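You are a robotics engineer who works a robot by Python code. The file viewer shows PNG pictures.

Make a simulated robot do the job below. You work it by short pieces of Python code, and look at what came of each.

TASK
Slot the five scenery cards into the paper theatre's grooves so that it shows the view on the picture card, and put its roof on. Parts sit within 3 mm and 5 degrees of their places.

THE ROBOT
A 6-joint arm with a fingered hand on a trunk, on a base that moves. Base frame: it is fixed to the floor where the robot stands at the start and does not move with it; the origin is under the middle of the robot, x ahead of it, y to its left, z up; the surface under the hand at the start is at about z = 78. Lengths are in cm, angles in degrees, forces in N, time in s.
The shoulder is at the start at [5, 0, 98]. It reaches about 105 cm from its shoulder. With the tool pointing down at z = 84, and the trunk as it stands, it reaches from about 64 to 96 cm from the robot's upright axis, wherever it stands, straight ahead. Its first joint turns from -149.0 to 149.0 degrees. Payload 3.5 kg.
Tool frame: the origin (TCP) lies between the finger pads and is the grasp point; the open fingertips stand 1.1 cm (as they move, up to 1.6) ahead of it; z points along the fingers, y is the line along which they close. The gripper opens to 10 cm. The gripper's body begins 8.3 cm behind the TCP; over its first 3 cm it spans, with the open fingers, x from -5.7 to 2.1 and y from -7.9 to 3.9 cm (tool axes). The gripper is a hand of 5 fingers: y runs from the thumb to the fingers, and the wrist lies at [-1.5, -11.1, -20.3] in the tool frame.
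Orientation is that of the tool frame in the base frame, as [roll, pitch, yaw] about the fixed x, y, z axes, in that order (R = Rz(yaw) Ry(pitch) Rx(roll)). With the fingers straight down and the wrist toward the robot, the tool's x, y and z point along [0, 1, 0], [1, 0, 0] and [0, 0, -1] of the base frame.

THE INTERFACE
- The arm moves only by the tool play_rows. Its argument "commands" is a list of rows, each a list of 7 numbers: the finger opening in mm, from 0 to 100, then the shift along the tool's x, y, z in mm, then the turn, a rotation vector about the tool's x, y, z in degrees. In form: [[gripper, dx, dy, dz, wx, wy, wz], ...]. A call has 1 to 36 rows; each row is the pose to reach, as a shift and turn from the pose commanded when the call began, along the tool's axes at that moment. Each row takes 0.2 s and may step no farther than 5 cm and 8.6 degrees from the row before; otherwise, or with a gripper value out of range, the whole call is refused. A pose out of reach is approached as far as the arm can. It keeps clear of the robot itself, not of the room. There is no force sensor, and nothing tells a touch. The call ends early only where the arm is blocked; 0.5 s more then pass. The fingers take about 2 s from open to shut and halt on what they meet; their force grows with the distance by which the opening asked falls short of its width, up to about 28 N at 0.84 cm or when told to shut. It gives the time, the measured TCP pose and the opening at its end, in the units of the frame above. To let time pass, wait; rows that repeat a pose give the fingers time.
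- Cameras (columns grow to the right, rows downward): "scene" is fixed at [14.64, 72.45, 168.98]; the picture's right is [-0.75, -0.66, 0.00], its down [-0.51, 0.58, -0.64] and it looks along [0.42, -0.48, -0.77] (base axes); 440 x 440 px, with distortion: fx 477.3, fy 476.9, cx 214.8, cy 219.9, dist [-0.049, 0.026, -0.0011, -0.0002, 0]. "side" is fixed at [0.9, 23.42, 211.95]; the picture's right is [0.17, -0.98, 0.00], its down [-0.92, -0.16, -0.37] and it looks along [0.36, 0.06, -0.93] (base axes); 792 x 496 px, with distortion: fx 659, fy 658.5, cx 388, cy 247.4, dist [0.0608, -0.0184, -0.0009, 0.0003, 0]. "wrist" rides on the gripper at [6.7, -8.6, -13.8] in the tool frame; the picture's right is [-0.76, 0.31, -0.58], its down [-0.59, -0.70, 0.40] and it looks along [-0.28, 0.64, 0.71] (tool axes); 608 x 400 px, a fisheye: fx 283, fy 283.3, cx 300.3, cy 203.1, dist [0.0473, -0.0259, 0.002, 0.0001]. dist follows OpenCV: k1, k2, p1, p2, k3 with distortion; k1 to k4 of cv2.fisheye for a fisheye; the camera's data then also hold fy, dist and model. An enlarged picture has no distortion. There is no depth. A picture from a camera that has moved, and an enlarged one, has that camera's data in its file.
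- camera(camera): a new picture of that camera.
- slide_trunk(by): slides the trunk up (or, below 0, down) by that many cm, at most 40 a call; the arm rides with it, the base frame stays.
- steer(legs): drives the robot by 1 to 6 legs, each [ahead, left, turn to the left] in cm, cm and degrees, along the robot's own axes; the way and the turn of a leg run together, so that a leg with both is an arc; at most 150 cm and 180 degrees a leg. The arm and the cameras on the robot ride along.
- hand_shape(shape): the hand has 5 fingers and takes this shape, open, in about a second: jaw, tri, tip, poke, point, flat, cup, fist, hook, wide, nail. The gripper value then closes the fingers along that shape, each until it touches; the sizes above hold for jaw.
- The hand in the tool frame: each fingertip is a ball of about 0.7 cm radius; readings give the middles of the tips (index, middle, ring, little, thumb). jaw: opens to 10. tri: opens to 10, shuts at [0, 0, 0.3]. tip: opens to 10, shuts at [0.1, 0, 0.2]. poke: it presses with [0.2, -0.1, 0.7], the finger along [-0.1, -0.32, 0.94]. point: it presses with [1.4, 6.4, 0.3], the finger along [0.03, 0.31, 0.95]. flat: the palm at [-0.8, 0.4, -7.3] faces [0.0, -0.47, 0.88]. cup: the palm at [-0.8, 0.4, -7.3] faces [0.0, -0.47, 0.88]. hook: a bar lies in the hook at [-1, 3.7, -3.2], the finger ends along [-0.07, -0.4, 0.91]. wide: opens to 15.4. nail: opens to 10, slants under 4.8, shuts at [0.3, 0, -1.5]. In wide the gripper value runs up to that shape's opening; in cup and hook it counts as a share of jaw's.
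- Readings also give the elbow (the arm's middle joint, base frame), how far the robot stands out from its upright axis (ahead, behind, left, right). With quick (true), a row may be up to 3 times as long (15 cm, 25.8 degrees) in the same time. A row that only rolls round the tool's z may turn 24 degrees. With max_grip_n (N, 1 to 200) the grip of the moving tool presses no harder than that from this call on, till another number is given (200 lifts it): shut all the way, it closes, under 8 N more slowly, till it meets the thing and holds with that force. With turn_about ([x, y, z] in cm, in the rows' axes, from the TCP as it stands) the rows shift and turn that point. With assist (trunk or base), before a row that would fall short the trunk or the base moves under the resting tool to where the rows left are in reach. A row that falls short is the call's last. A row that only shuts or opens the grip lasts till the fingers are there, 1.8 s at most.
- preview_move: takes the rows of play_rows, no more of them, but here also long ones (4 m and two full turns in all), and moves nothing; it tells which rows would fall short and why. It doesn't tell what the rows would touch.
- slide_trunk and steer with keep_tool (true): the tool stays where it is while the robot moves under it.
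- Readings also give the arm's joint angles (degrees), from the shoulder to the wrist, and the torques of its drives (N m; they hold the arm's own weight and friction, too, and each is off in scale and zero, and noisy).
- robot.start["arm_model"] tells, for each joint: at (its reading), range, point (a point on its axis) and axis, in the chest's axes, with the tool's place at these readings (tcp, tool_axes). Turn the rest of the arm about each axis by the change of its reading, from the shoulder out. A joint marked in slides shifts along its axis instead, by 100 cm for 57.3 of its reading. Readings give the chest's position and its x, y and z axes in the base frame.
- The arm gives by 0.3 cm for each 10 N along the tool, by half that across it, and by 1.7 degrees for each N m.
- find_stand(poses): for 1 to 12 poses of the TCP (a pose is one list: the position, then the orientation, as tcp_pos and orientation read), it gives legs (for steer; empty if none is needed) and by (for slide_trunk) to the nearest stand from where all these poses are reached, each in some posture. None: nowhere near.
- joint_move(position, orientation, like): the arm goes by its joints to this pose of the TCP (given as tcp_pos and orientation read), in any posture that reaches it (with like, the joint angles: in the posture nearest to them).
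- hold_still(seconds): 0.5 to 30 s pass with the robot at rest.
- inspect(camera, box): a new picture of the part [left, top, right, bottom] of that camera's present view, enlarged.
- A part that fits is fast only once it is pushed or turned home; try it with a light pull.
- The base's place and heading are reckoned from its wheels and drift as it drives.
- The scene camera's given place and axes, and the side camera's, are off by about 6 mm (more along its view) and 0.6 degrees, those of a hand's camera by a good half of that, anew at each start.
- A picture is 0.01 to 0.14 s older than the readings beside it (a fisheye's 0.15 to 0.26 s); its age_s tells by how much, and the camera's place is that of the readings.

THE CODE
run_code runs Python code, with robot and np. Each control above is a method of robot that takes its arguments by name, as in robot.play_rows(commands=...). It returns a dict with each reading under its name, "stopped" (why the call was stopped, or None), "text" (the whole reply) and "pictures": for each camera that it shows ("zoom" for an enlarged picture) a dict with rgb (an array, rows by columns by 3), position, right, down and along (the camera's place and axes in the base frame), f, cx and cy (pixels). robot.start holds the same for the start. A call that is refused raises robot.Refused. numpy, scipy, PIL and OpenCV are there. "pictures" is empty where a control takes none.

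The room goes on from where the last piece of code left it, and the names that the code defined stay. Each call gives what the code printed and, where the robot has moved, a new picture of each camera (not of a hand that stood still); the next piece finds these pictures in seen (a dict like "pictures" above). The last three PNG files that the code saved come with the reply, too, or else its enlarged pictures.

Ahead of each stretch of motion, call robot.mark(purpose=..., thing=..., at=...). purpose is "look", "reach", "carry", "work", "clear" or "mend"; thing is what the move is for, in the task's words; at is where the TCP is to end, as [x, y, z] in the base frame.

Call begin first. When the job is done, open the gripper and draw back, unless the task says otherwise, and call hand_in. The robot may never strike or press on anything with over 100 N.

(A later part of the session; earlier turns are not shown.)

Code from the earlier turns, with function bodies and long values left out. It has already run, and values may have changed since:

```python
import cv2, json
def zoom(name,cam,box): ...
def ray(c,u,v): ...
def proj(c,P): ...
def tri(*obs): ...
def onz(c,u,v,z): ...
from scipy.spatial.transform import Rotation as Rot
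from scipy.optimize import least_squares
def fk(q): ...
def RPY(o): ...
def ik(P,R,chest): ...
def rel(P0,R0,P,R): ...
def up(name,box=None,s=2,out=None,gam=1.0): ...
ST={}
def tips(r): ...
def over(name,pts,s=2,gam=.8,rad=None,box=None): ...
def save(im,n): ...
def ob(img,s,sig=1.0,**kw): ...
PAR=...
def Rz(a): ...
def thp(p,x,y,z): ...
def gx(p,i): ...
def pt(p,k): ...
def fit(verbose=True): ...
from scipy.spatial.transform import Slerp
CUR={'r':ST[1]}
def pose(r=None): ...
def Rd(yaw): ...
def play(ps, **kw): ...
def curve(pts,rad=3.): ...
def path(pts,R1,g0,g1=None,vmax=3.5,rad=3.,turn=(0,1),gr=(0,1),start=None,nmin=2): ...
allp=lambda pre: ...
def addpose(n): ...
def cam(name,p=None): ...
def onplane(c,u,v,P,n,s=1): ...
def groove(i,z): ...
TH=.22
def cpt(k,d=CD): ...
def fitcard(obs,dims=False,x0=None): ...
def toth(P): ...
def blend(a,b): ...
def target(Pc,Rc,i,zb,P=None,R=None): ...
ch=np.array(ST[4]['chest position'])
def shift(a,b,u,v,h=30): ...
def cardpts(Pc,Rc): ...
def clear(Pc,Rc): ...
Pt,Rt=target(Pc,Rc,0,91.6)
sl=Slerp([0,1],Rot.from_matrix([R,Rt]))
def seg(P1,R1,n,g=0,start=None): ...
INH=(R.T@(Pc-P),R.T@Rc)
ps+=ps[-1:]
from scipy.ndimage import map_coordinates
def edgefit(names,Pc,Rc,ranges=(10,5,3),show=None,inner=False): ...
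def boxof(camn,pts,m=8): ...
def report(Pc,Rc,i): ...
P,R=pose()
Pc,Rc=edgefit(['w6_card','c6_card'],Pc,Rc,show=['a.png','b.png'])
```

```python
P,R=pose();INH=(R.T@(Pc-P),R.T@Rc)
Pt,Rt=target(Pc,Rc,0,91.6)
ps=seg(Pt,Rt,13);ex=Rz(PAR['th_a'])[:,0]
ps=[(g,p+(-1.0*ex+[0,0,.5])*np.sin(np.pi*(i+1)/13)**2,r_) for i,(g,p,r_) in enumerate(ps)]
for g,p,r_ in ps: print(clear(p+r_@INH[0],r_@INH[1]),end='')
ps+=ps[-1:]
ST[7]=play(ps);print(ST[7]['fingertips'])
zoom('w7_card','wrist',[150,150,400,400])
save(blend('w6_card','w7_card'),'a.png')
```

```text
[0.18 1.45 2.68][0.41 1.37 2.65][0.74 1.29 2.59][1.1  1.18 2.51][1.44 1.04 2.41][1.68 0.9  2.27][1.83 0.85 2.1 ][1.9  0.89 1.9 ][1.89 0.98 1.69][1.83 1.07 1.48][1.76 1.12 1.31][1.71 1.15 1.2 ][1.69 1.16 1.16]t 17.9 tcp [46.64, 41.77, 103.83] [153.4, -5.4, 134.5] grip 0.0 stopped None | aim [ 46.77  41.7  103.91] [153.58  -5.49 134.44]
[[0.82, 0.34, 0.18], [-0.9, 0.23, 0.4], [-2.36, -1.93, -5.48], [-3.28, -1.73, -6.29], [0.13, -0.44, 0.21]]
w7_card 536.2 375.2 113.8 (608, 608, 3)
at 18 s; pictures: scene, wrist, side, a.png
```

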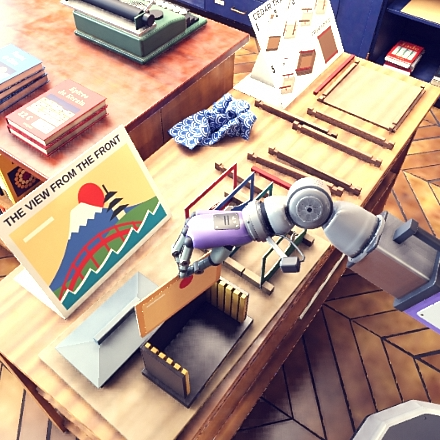

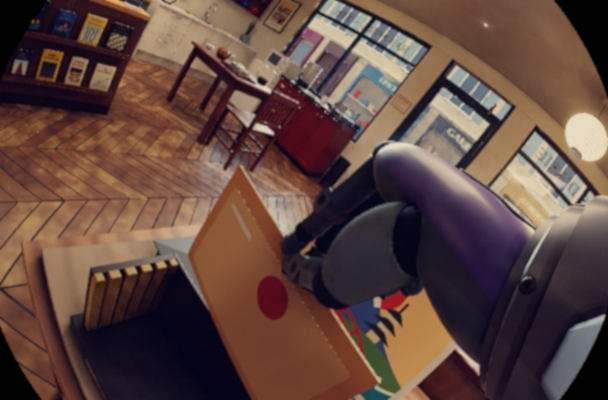

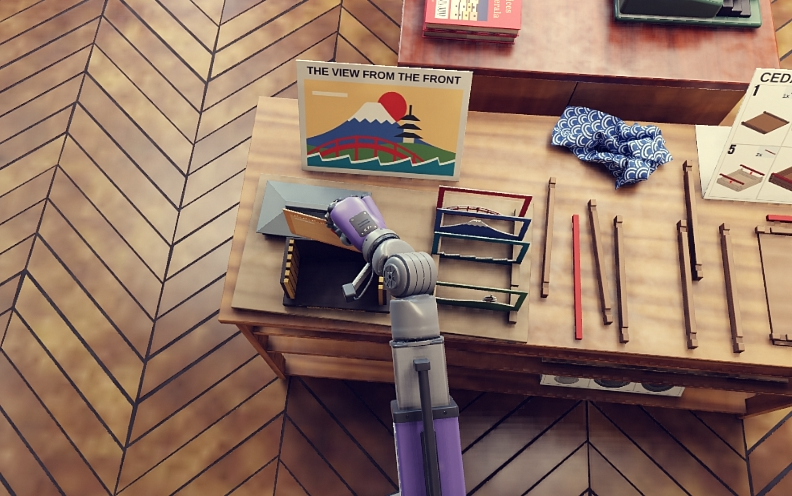

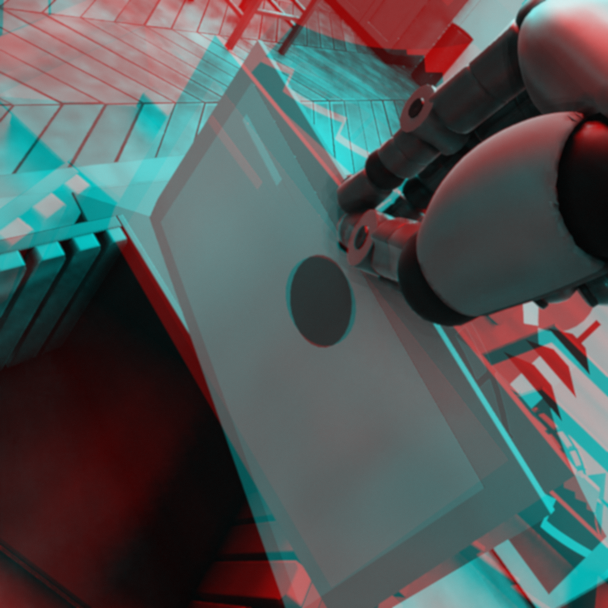

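```python
zoom('c7_card','scene',[122,235,262,375]);zoom('s7_card','side',[265,190,405,320])
up('w7_card',None,2,'a.png',.7);up('c7_card',None,3,'b.png',.8);up('s7_card',None,2,'c.png',.8);
```

```text
c7_card 1485.6 291.5 -47.1 (440, 440, 3)
s7_card 2525.4 598.5 219.9 (498, 792, 3)
at 18 s; pictures: a.png, b.png, c.png
```

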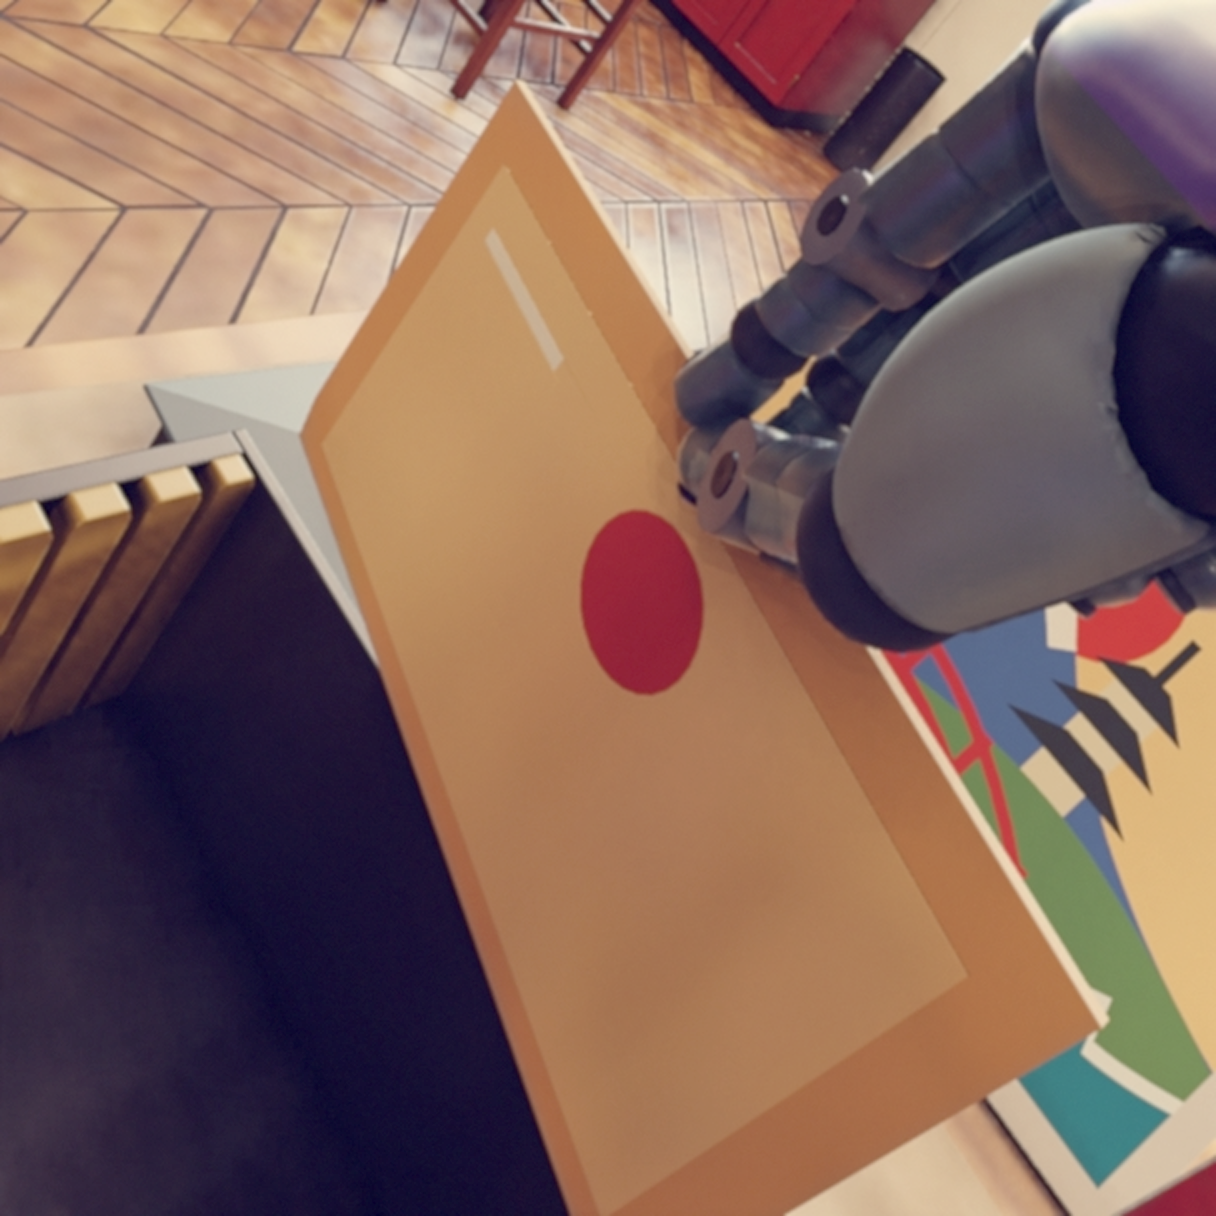

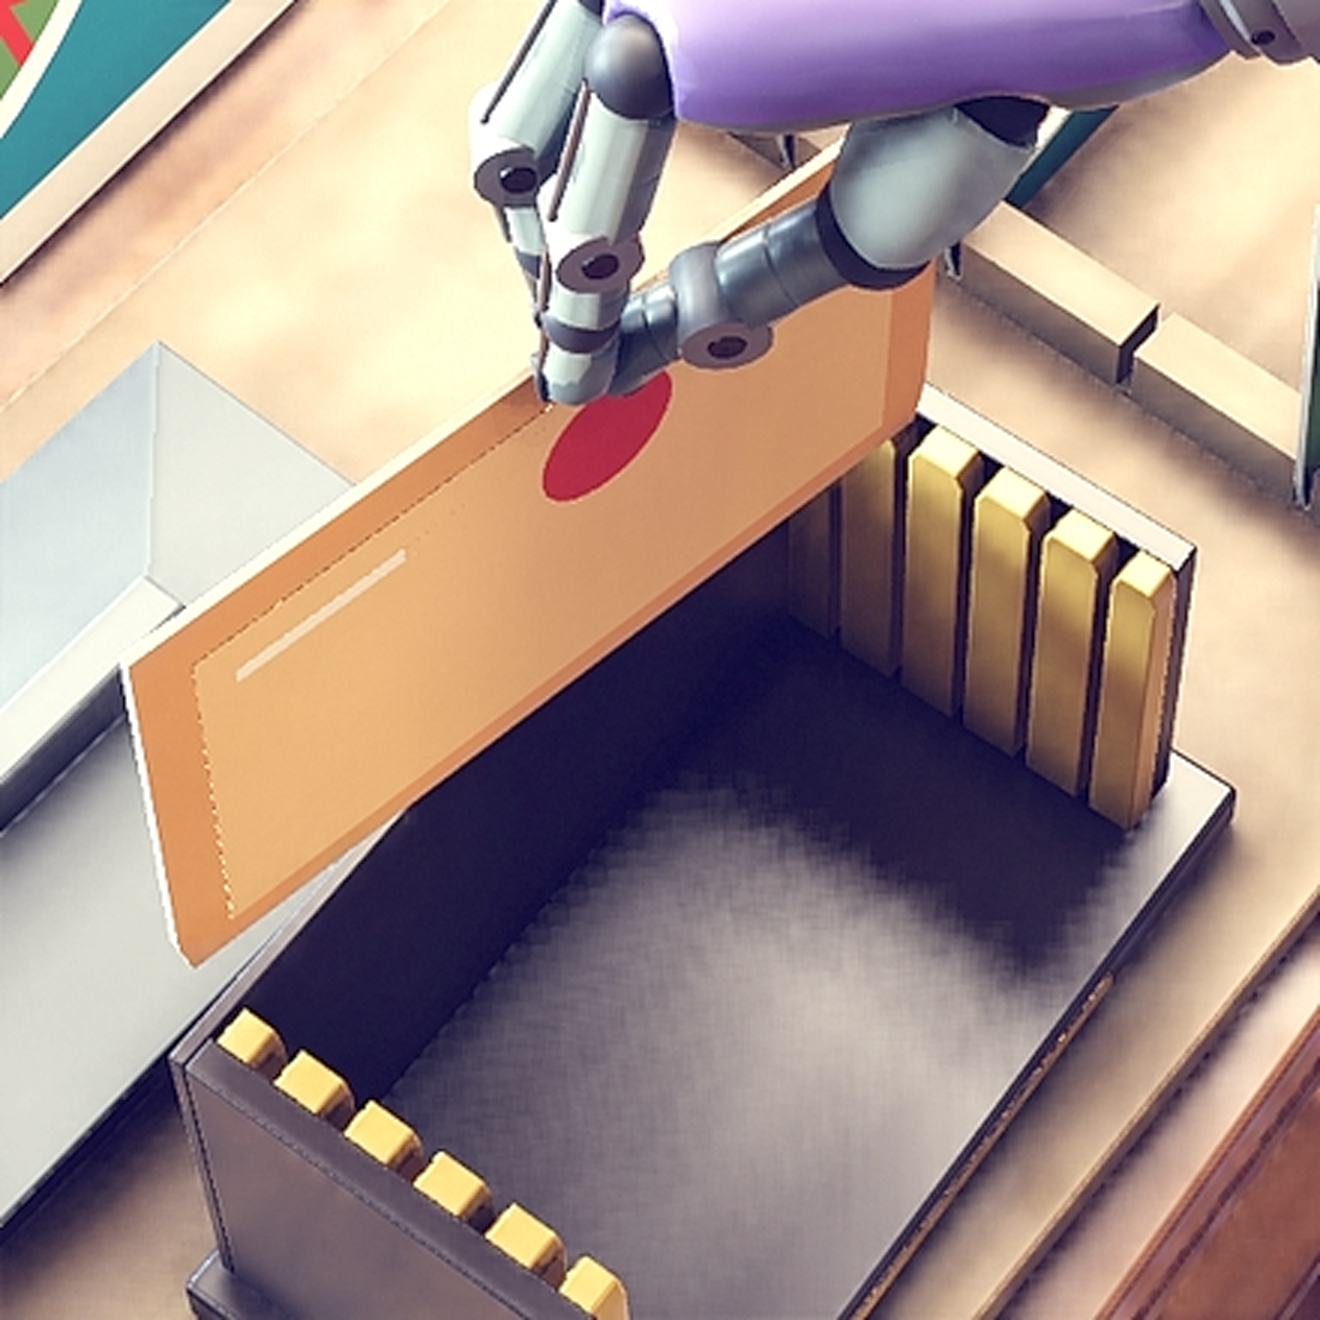

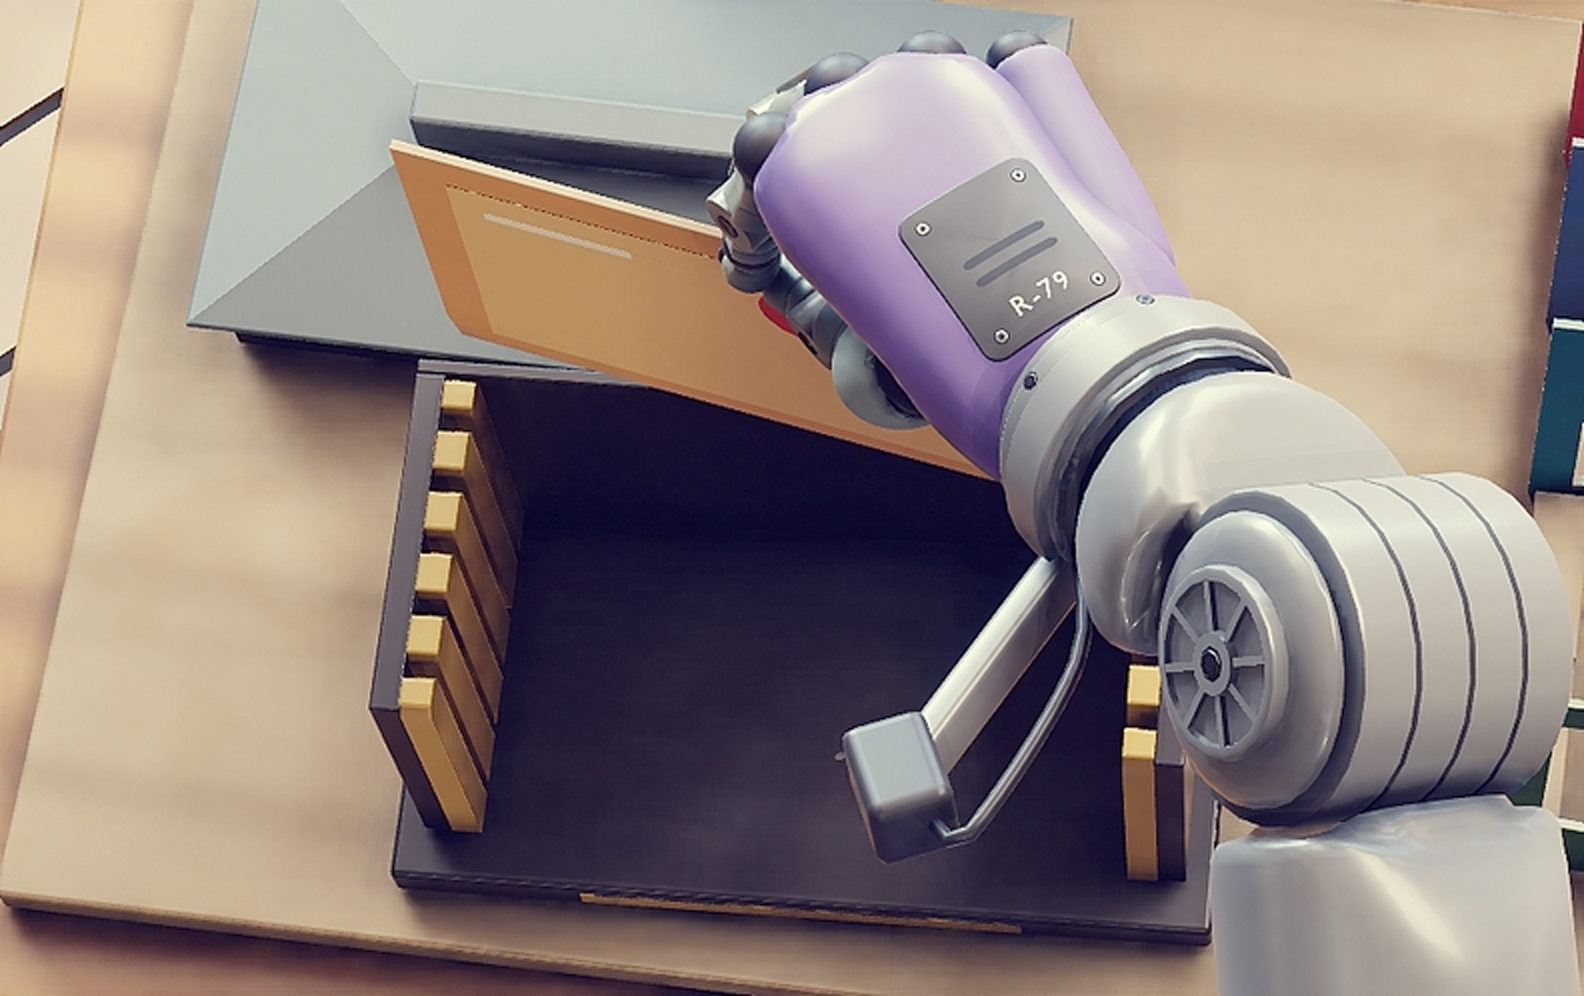

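```python
Pc,Rc=fitcard([('w7_card',2,dict(TL=(517,82),TR=(1099,1028),iTL=(504,167),iTR=(967,976),iBL=(321,445),bL=(300,436))),
('c7_card',3,dict(TL=(130,665),iTL=(194,664),iBL=(231,919),bL=(196,968),cL=(182,941),iBR=(883,423),bR=(913,420))),
('s7_card',2,dict(TL=(390,148),iTL=(446,184),iBL=(493,333),bL=(466,335)))]);report(Pc,Rc,0)
Pe,Re=edgefit(['w7_card','c7_card','s7_card'],Pc,Rc,ranges=(4,3));report(Pe,Re,0)
P,R=pose();Pt,Rt=target(Pc,Rc,0,91.1);print(Pt,Rot.from_matrix(Rt).as_euler('xyz',degrees=True))
print(robot.preview_move(commands=[[0]+rel(P,R,Pt,Rt),[0]+rel(P,R,Pt-[0,0,10.5],Rt)])['text'])
print(ik(Pt,Rt,ch)[0],ik(Pt-[0,0,10.5],Rt,ch)[0])
```

```text
card [ 47.26  42.32 103.34   0.86  -0.92  -5.99] rms 1.1195992196801194
iTR [1.15 1.82]
cL [-0.83  2.07]
bL [-2.59 -1.04]
vs groove: roll,pitch,yaw [  0.86  -0.92 -11.84] bL [2.   9.13 1.35] bR [-1.79 -8.99  1.07] top [-0.11 -0.06 12.9 ]
tips in card [[-0.93, 0.21, 0.57], [0.36, -0.87, 0.16], [-0.87, -0.74, 0.14]]
edge pts 427 inliers 316 rms 0.48
vs groove: roll,pitch,yaw [  0.72  -1.01 -12.09] bL [2.   9.13 1.41] bR [-1.87 -8.97  1.17] top [-0.16 -0.02 12.98]
tips in card [[-0.88, 0.17, 0.49], [0.42, -0.9, 0.07], [-0.81, -0.77, 0.06]]
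[ 46.88  41.74 103.3 ] [154.65  -5.56 146.22]
every row is in reach
fingertips at the last pose, as now bent (base frame): [[46.5, 42.5, 92.9], [47.9, 41.6, 92.5], [46.9, 36.8, 96.7], [47.6, 36.2, 97.4], [46.6, 41.5, 92.4]]
[-13.13 108.48   0.     6.04  45.16 -64.07 -43.05] [-13.12  98.26   0.     4.64  49.41 -57.13 -51.67]
at 18 s; pictures: scene, wrist, side
```

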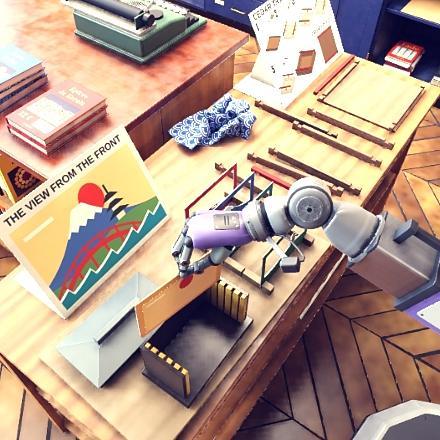

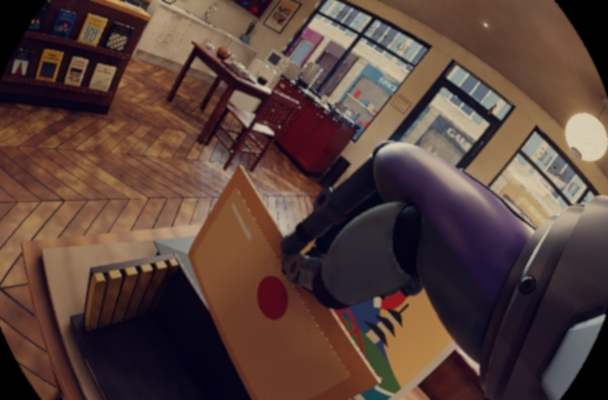

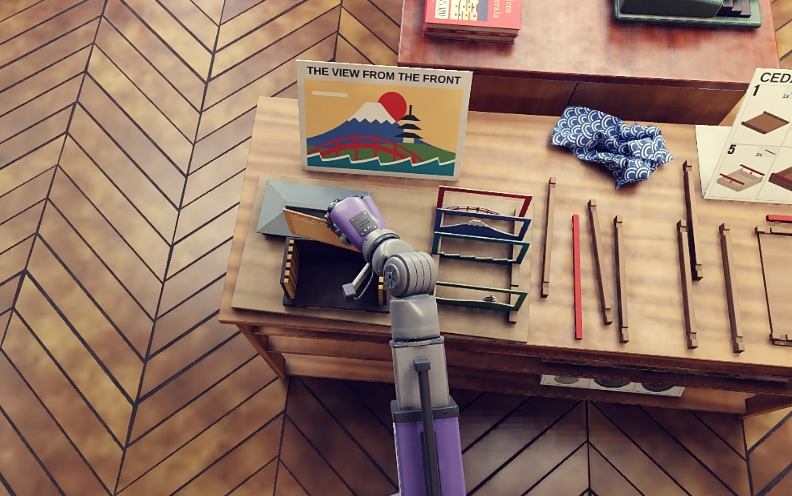

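```python
Pc=(Pc+Pe)/2;Rc=Rot.from_matrix([Rc,Re]).mean().as_matrix()
P,R=pose();INH=(R.T@(Pc-P),R.T@Rc)
Pt,Rt=target(Pc,Rc,0,91.05)
ps=seg(Pt,Rt,6);ps+=ps[-1:]*2
ST[8]=play(ps);print(ST[8]['fingertips'])
def shots(n,wbox=[150,150,400,400]):
    zoom(f'w{n}_card','wrist',wbox);zoom(f'c{n}_card','scene',[122,235,262,375]);zoom(f's{n}_card','side',[265,190,405,320])
    return [f'w{n}_card',f'c{n}_card',f's{n}_card']
ns=shots(8);P,R=pose()
Pc,Rc=edgefit(ns,P+R@INH[0],R@INH[1],show=['a.png','b.png','c.png']);report(Pc,Rc,0)
```

```text
t 19.6 tcp [46.99, 41.61, 103.18] [154.7, -5.5, 146.2] grip 0.0 stopped None | aim [ 46.91  41.72 103.21] [154.63  -5.64 146.34]
[[0.82, 0.34, 0.18], [-0.9, 0.23, 0.4], [-2.36, -1.93, -5.48], [-3.28, -1.73, -6.29], [-0.01, -0.49, 0.21]]
w8_card 536.2 375.2 113.8 (608, 608, 3)
c8_card 1485.6 291.5 -47.1 (440, 440, 3)
s8_card 2525.4 598.5 219.9 (498, 792, 3)
edge pts 403 inliers 325 rms 0.55
vs groove: roll,pitch,yaw [-0.33 -1.25  0.01] bL [0.26 9.07 0.55] bR [ 0.26 -9.45  0.66] top [ 0.   -0.12 12.3 ]
tips in card [[-0.83, 0.19, 0.53], [0.46, -0.89, 0.08], [-0.7, -0.88, 0.06]]
at 20 s; pictures: scene, wrist, side, a.png, b.png, c.png
```

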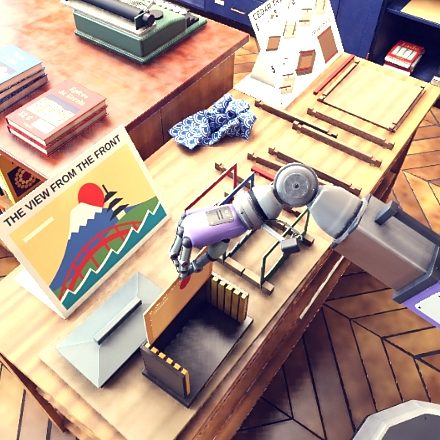

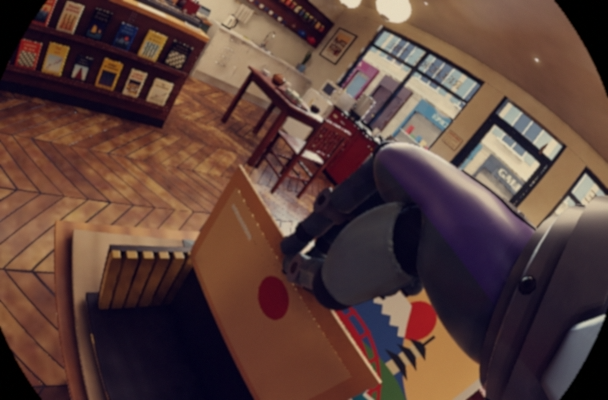

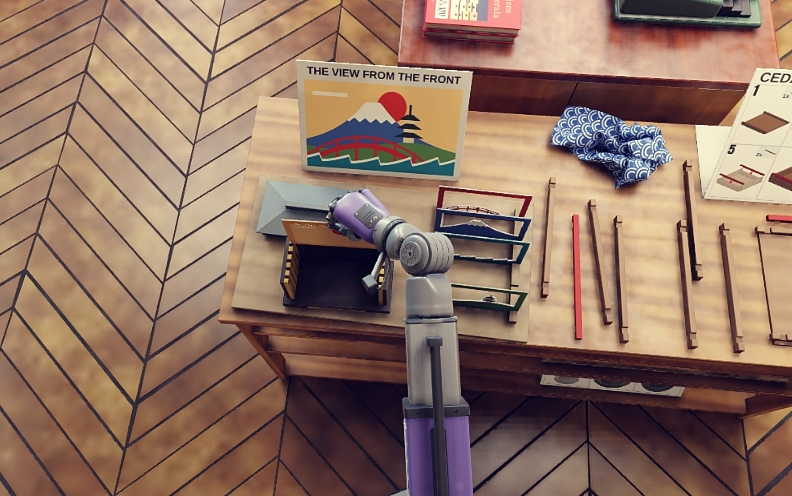

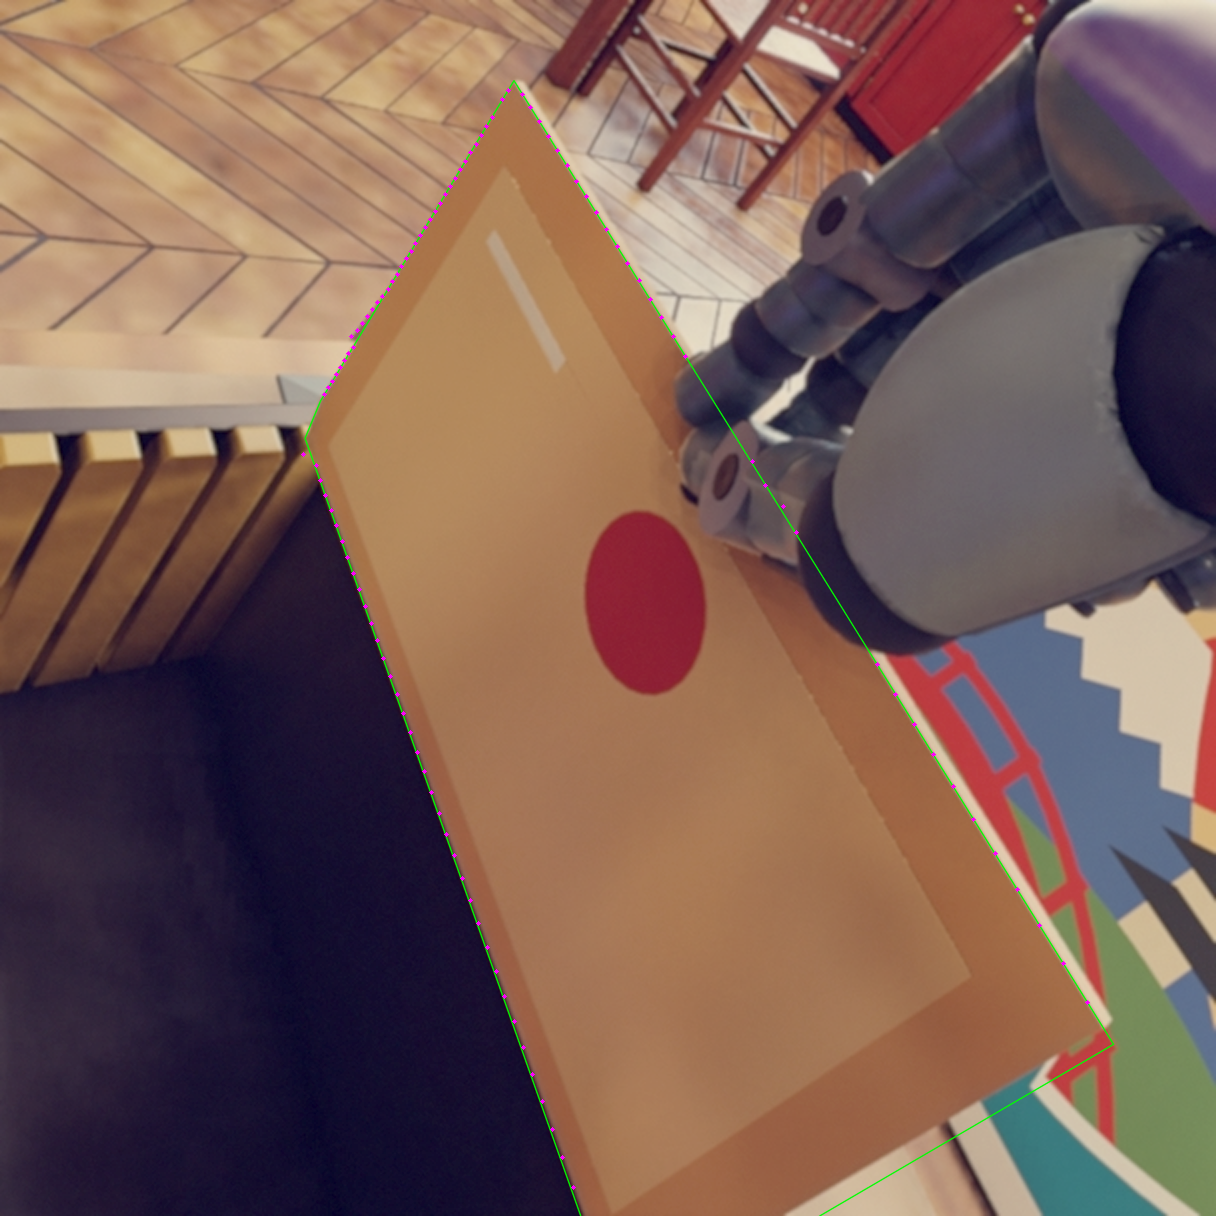

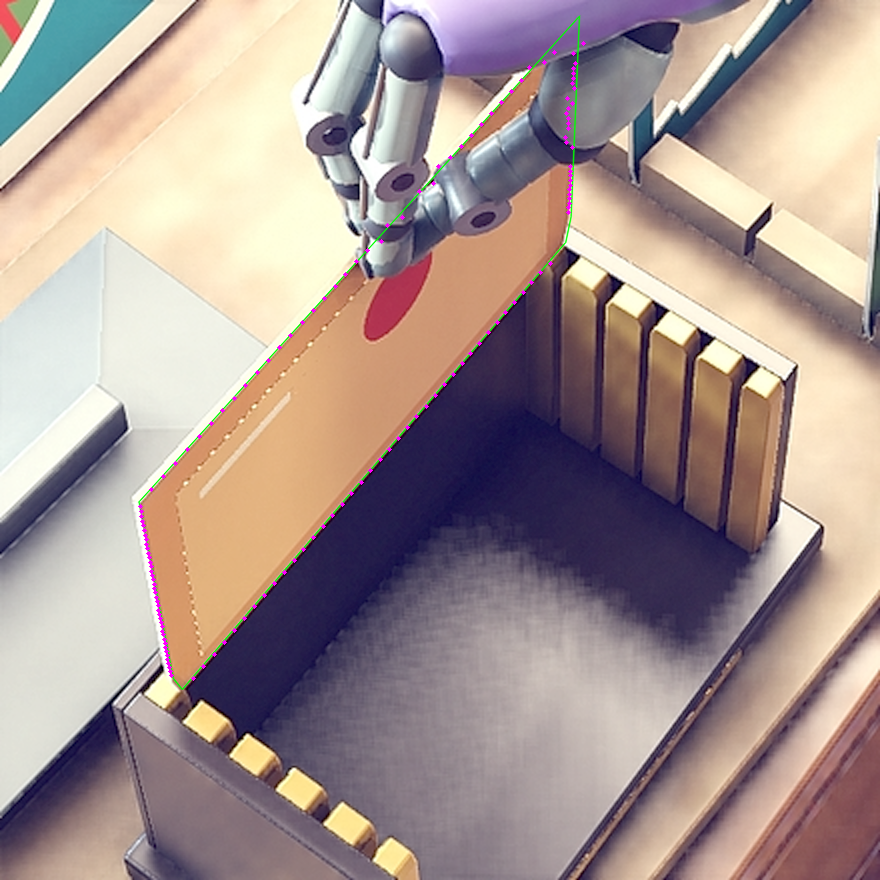

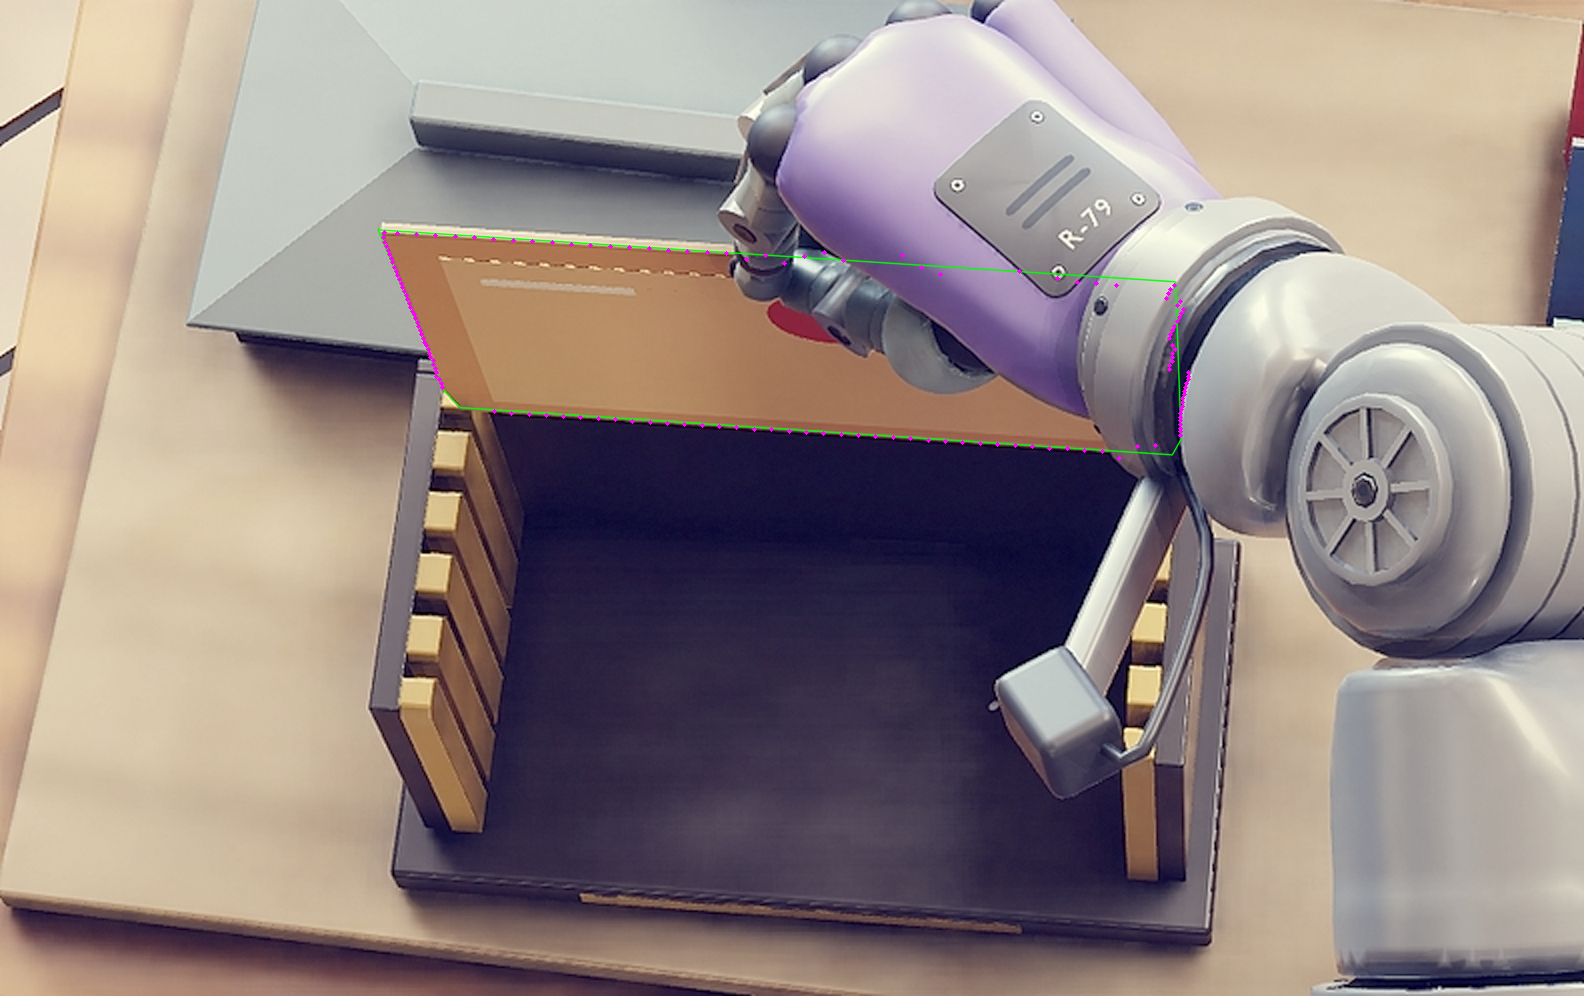

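```python
zoom('w8_th','wrist',[70,225,260,400]);zoom('c8_L','scene',[132,310,182,360]);zoom('c8_R','scene',[185,255,245,315])
save(over(cam('w8_th'),allp(['th','rf']),gam=.5),'a.png')
gp=lambda i:[thp(PAR,gx(PAR,i),s*y,PAR['th_z']) for s in(1,-1) for y in(PAR['th_wi'],PAR['th_pw'])]
save(over(cam('c8_L'),gp(0)+[Pc+Rc@cpt('bL')]),'b.png');save(over(cam('c8_R'),gp(0)+[Pc+Rc@cpt('bR')]),'c.png')
```

```text
w8_th 520.2 682.6 -8.0 (608, 608, 3)
c8_L 4144.6 724.4 -785.4 (440, 440, 3)
c8_R 3481.7 218.4 -256.5 (440, 440, 3)
at 20 s; pictures: a.png, b.png, c.png
```

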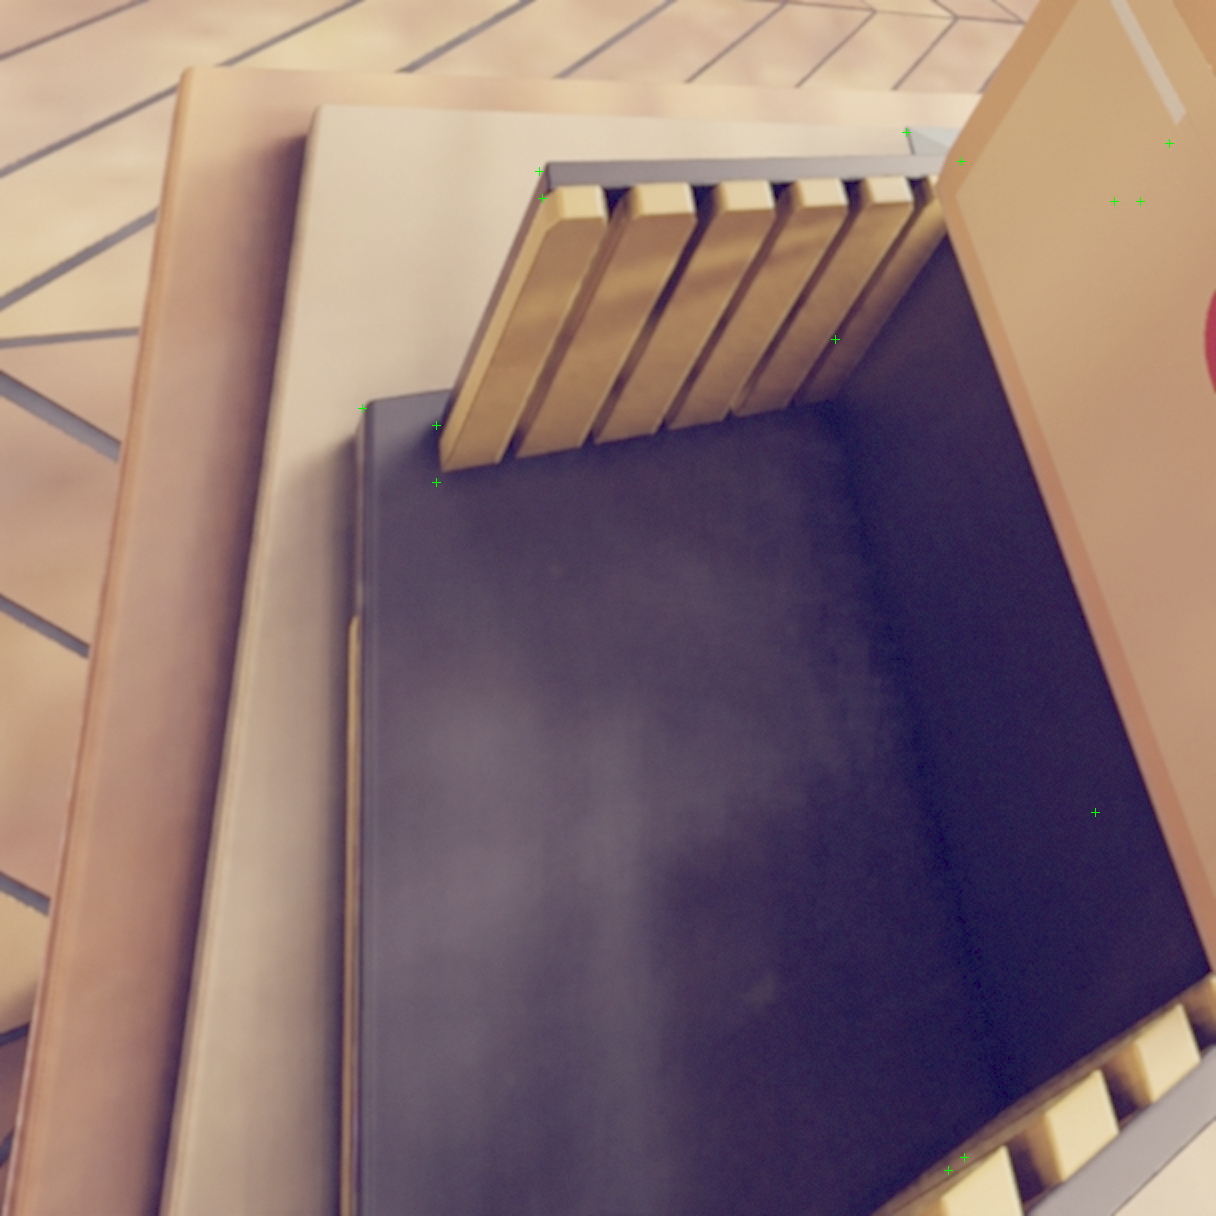

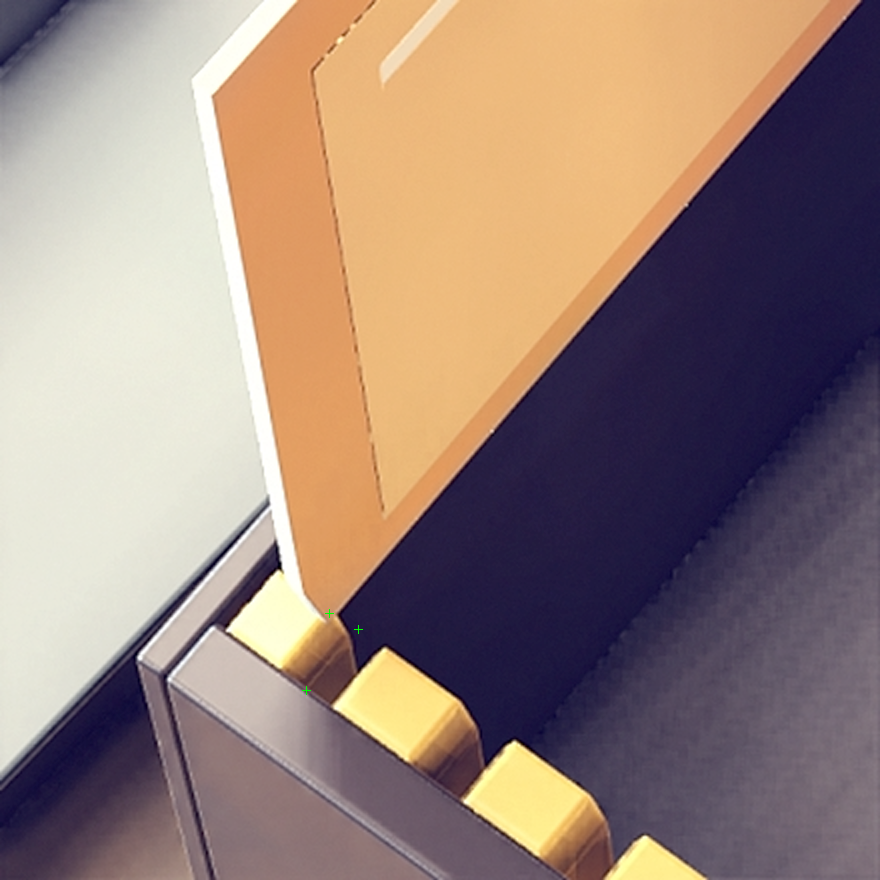

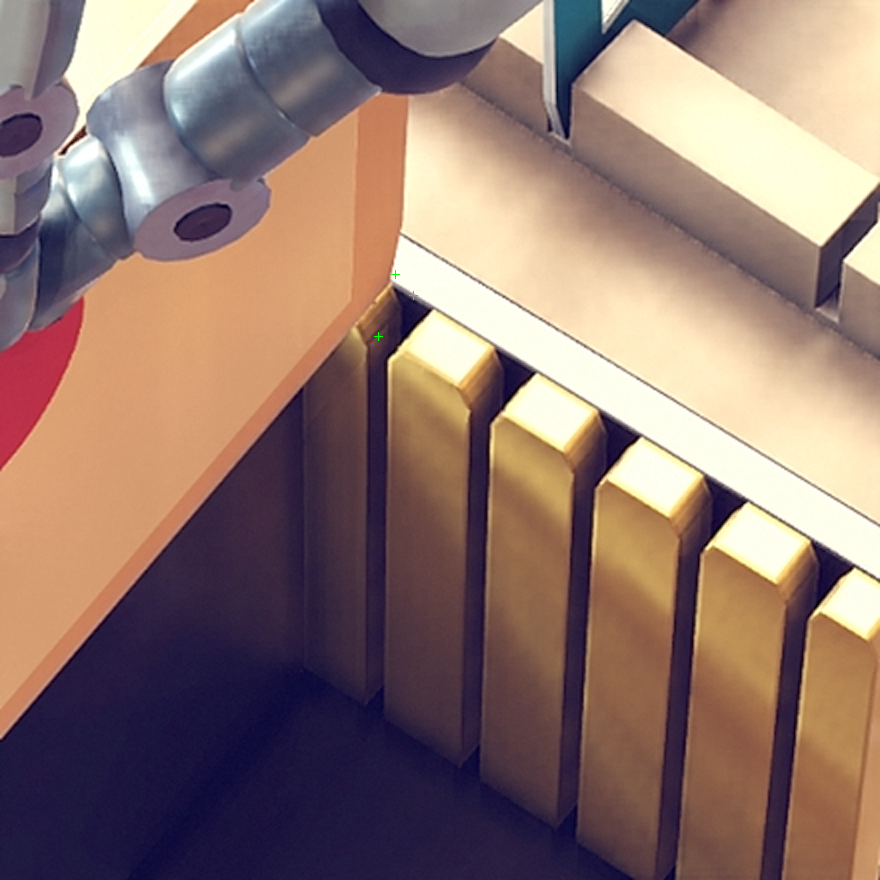

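```python
ob('w8_th',2,th_FL=(547,163),th_bFL=(369,402),th_pL5f=(441,472),th_pL5b=(500,462),th_pL4f=(516,458),th_pL4b=(586,445),th_pL3f=(594,444),th_pL3b=(659,432),th_pL2f=(666,430),th_pL2b=(727,418),th_pL1f=(735,416),rf_FL=(908,129))
ob('w7_card',2,th_BL=(243,430),rf_FL=(143,385));ob('w6_card',2,th_BL=(143,316),rf_BL=(289,51))
for n in(6,7,8): addpose(n)
fit()
o8=[('w8_card',2,dict(TL=(514,81),TR=(1103,1027),iTL=(504,166),iTR=(971,976),iBL=(327,448),bL=(306,439))),
('c8_L',2,dict(TL=(213,96),iTL=(313,72),iBL=(384,517),bL=(333,620),cL=(304,590))),('c8_R',2,dict(iBR=(351,302),bR=(391,283),cR=(403,222))),
('s8_card',2,dict(TL=(382,232),iTL=(439,258),iBL=(494,405),bL=(461,407)))]
Pc,Rc=fitcard(o8);report(Pc,Rc,0)
P2,R2=fitcard(o8[1:]);report(P2,R2,0)
P2,R2=fitcard(o8[:1]);report(P2,R2,0)
```

```text
rms 0.7474808877474151
th_x=43.91(0.06)  th_y=42.13(0.05)  th_a=5.85(0.10)  th_z=90.53(0.08)  th_w=10.39(0.02)  th_wi=9.68(0.03)  th_f=-4.64(0.02)  th_b=5.00(0.03)  th_z0=80.52(0.11)  th_bw=11.16(0.03)  th_bf=-6.01(0.02)  th_bb=5.34(0.03)  th_pw=8.87(0.03)  th_p=1.71(0.01)  th_g=0.32(0.02)  th_g0=0.00(0.00)  th_pf=-4.69(0.02)  rf_x=57.92(0.08)  rf_y=50.32(0.07)  rf_a=2.85(0.11)  rf_z=82.09(0.11)  rf_w=11.68(0.03)  rf_d=6.30(0.02)  rf_rw=5.98(0.02)  rf_rd=0.59(0.01)  rf_rz=85.02(0.11)  cw=9.49(0.02)  cz=91.30(0.08)  ca=3.00(1.00)  red_x=64.64(0.07)  red_y=15.00(0.06)  red_a=3.18(0.15)  blue_x=59.49(0.06)  blue_y=14.72(0.05)  blue_a=3.13(0.15)  teal_x=54.24(0.05)  teal_y=14.44(0.05)  teal_a=3.02(0.14)  sky_x=48.05(0.04)  sky_y=14.11(0.05)  sky_a=3.12(0.13)  green_x=43.90(0.04)  green_y=13.88(0.05)  green_a=3.09(0.13)  c0=0.44(0.17)  c1=-0.75(0.14)  c2=-0.75(0.17)  c3=0.04(0.08)  c4=0.55(0.10)  c5=-0.41(0.08)  s0=-0.25(0.21)  s1=-0.31(0.23)  s2=-0.19(0.22)  s3=0.19(0.10)  s4=-0.19(0.09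)  s5=-0.15(0.09)  w0=-0.02(0.05)  w1=-0.12(0.06)  w2=-0.22(0.06)  w3=-0.07(0.10)  w4=-0.04(0.09)  w5=0.07(0.09)  n1_0=0.02(0.04)  n1_1=-0.01(0.03)  n1_2=0.02(0.04)  n1_3=0.06(0.06)  n1_4=0.02(0.06)  n1_5=0.00(0.06)  n2_0=-0.04(0.05)  n2_1=-0.04(0.05)  n2_2=-0.05(0.05)  n2_3=0.04(0.08)  n2_4=-0.08(0.08)  n2_5=-0.04(0.07)  n5_0=-0.02(0.04)  n5_1=-0.02(0.04)  n5_2=-0.01(0.03)  n5_3=0.04(0.06)  n5_4=-0.05(0.06)  n5_5=0.05(0.07)  n6_0=0.02(0.04)  n6_1=0.02(0.04)  n6_2=0.01(0.04)  n6_3=-0.08(0.08)  n6_4=0.09(0.07)  n6_5=-0.02(0.08)  n7_0=0.01(0.04)  n7_1=0.01(0.04)  n7_2=0.01(0.04)  n7_3=-0.03(0.07)  n7_4=0.07(0.07)  n7_5=-0.03(0.08)  n8_0=-0.03(0.04)  n8_1=0.01(0.04)  n8_2=-0.02(0.04)  n8_3=-0.02(0.07)  n8_4=-0.07(0.07)  n8_5=0.02(0.07)
('w1_th', 'th_wFR') [ 4.46 -1.02]
('s_roof', 'rf_rFR') [-2.08  1.66]
('w8_th', 'th_pL4b') [-2.32  0.61]
card [ 47.37  42.34 102.62  -0.19  -1.1    6.1 ] rms 1.0348477913176537
TR [-0.41  2.73]
iTL [-1.9   0.66]
iBR [-0.09 -2.31]
vs groove: roll,pitch,yaw [-0.19 -1.1   0.24] bL [0.24 9.07 0.36] bR [ 0.31 -9.45  0.42] top [ 0.05 -0.15 12.08]
tips in card [[-0.82, 0.14, 0.64], [0.46, -0.95, 0.2], [-0.7, -0.94, 0.18]]
card [ 47.36  42.31 102.57  -0.09  -1.21   6.04] rms 0.7348066536543889
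vs groove: roll,pitch,yaw [-0.09 -1.21  0.19] bL [0.26 9.06 0.33] bR [ 0.32 -9.45  0.35] top [ 0.04 -0.18 12.03]
tips in card [[-0.81, 0.16, 0.69], [0.47, -0.92, 0.25], [-0.69, -0.91, 0.23]]
card [ 47.29  42.4  102.71  -0.96  -0.75   5.19] rms 0.2509741278191974
vs groove: roll,pitch,yaw [-0.96 -0.75 -0.66] bL [0.23 8.98 0.32] bR [ 0.01 -9.53  0.63] top [-0.03 -0.08 12.17]
tips in card [[-0.75, 0.05, 0.55], [0.55, -1.01, 0.1], [-0.61, -1.02, 0.07]]
at 20 s; pictures: none, as the robot has not moved
```

```python
P,R=pose();INH=(R.T@(Pc-P),R.T@Rc)
Rc_=Rz(-.2)@Rc
P1,R1=target(Pc,Rc_,0,PAR['th_z']+.4);P2=P1-[0,0,2.4]
robot.mark(purpose='carry',thing='sky scenery card',at=list(P1-[0,0,10.3]))
ps=seg(P1,R1,2)+seg(P2,R1,5,start=(P1,R1));ps+=ps[-1:]
ST[9]=play(ps);print(ST[9]['fingertips'])
ns=shots(9);P,R=pose()
Pc,Rc=edgefit(ns,P+R@INH[0],R@INH[1]);report(Pc,Rc,0)
zoom('c9_L','scene',[132,310,182,360]);zoom('c9_R','scene',[185,255,245,315])
save(np.hstack([up('c9_L',None,1.5),up('c9_R',None,1.5)]),'a.png');save(blend('w8_card','w9_card'),'b.png')
```

```text
t 21.7 tcp [46.76, 41.93, 100.93] [155.1, -6.3, 146.2] grip 0.0 stopped None | aim [ 46.94  41.75 100.8 ] [155.26  -6.47 146.1 ]
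[[0.82, 0.34, 0.18], [-0.94, 0.59, 0.39], [-2.36, -1.93, -5.48], [-3.28, -1.73, -6.29], [0.1, -0.33, 0.21]]
w9_card 536.2 375.2 113.8 (608, 608, 3)
c9_card 1485.6 291.5 -47.1 (440, 440, 3)
s9_card 2525.4 598.5 219.9 (498, 792, 3)
edge pts 271 inliers 98 rms 0.65
vs groove: roll,pitch,yaw [ 1.2  -1.63  3.15] bL [-0.13  9.28 -2.43] bR [ 0.89 -9.2  -2.82] top [ 0.06 -0.22  9.06]
tips in card [[-0.97, 0.63, 1.42], [0.51, -0.33, 1.12], [-0.89, -0.28, 1.05]]
c9_L 4144.6 724.4 -785.4 (440, 440, 3)
c9_R 3481.7 218.4 -256.5 (440, 440, 3)
at 22 s; pictures: scene, wrist, side, a.png, b.png
```

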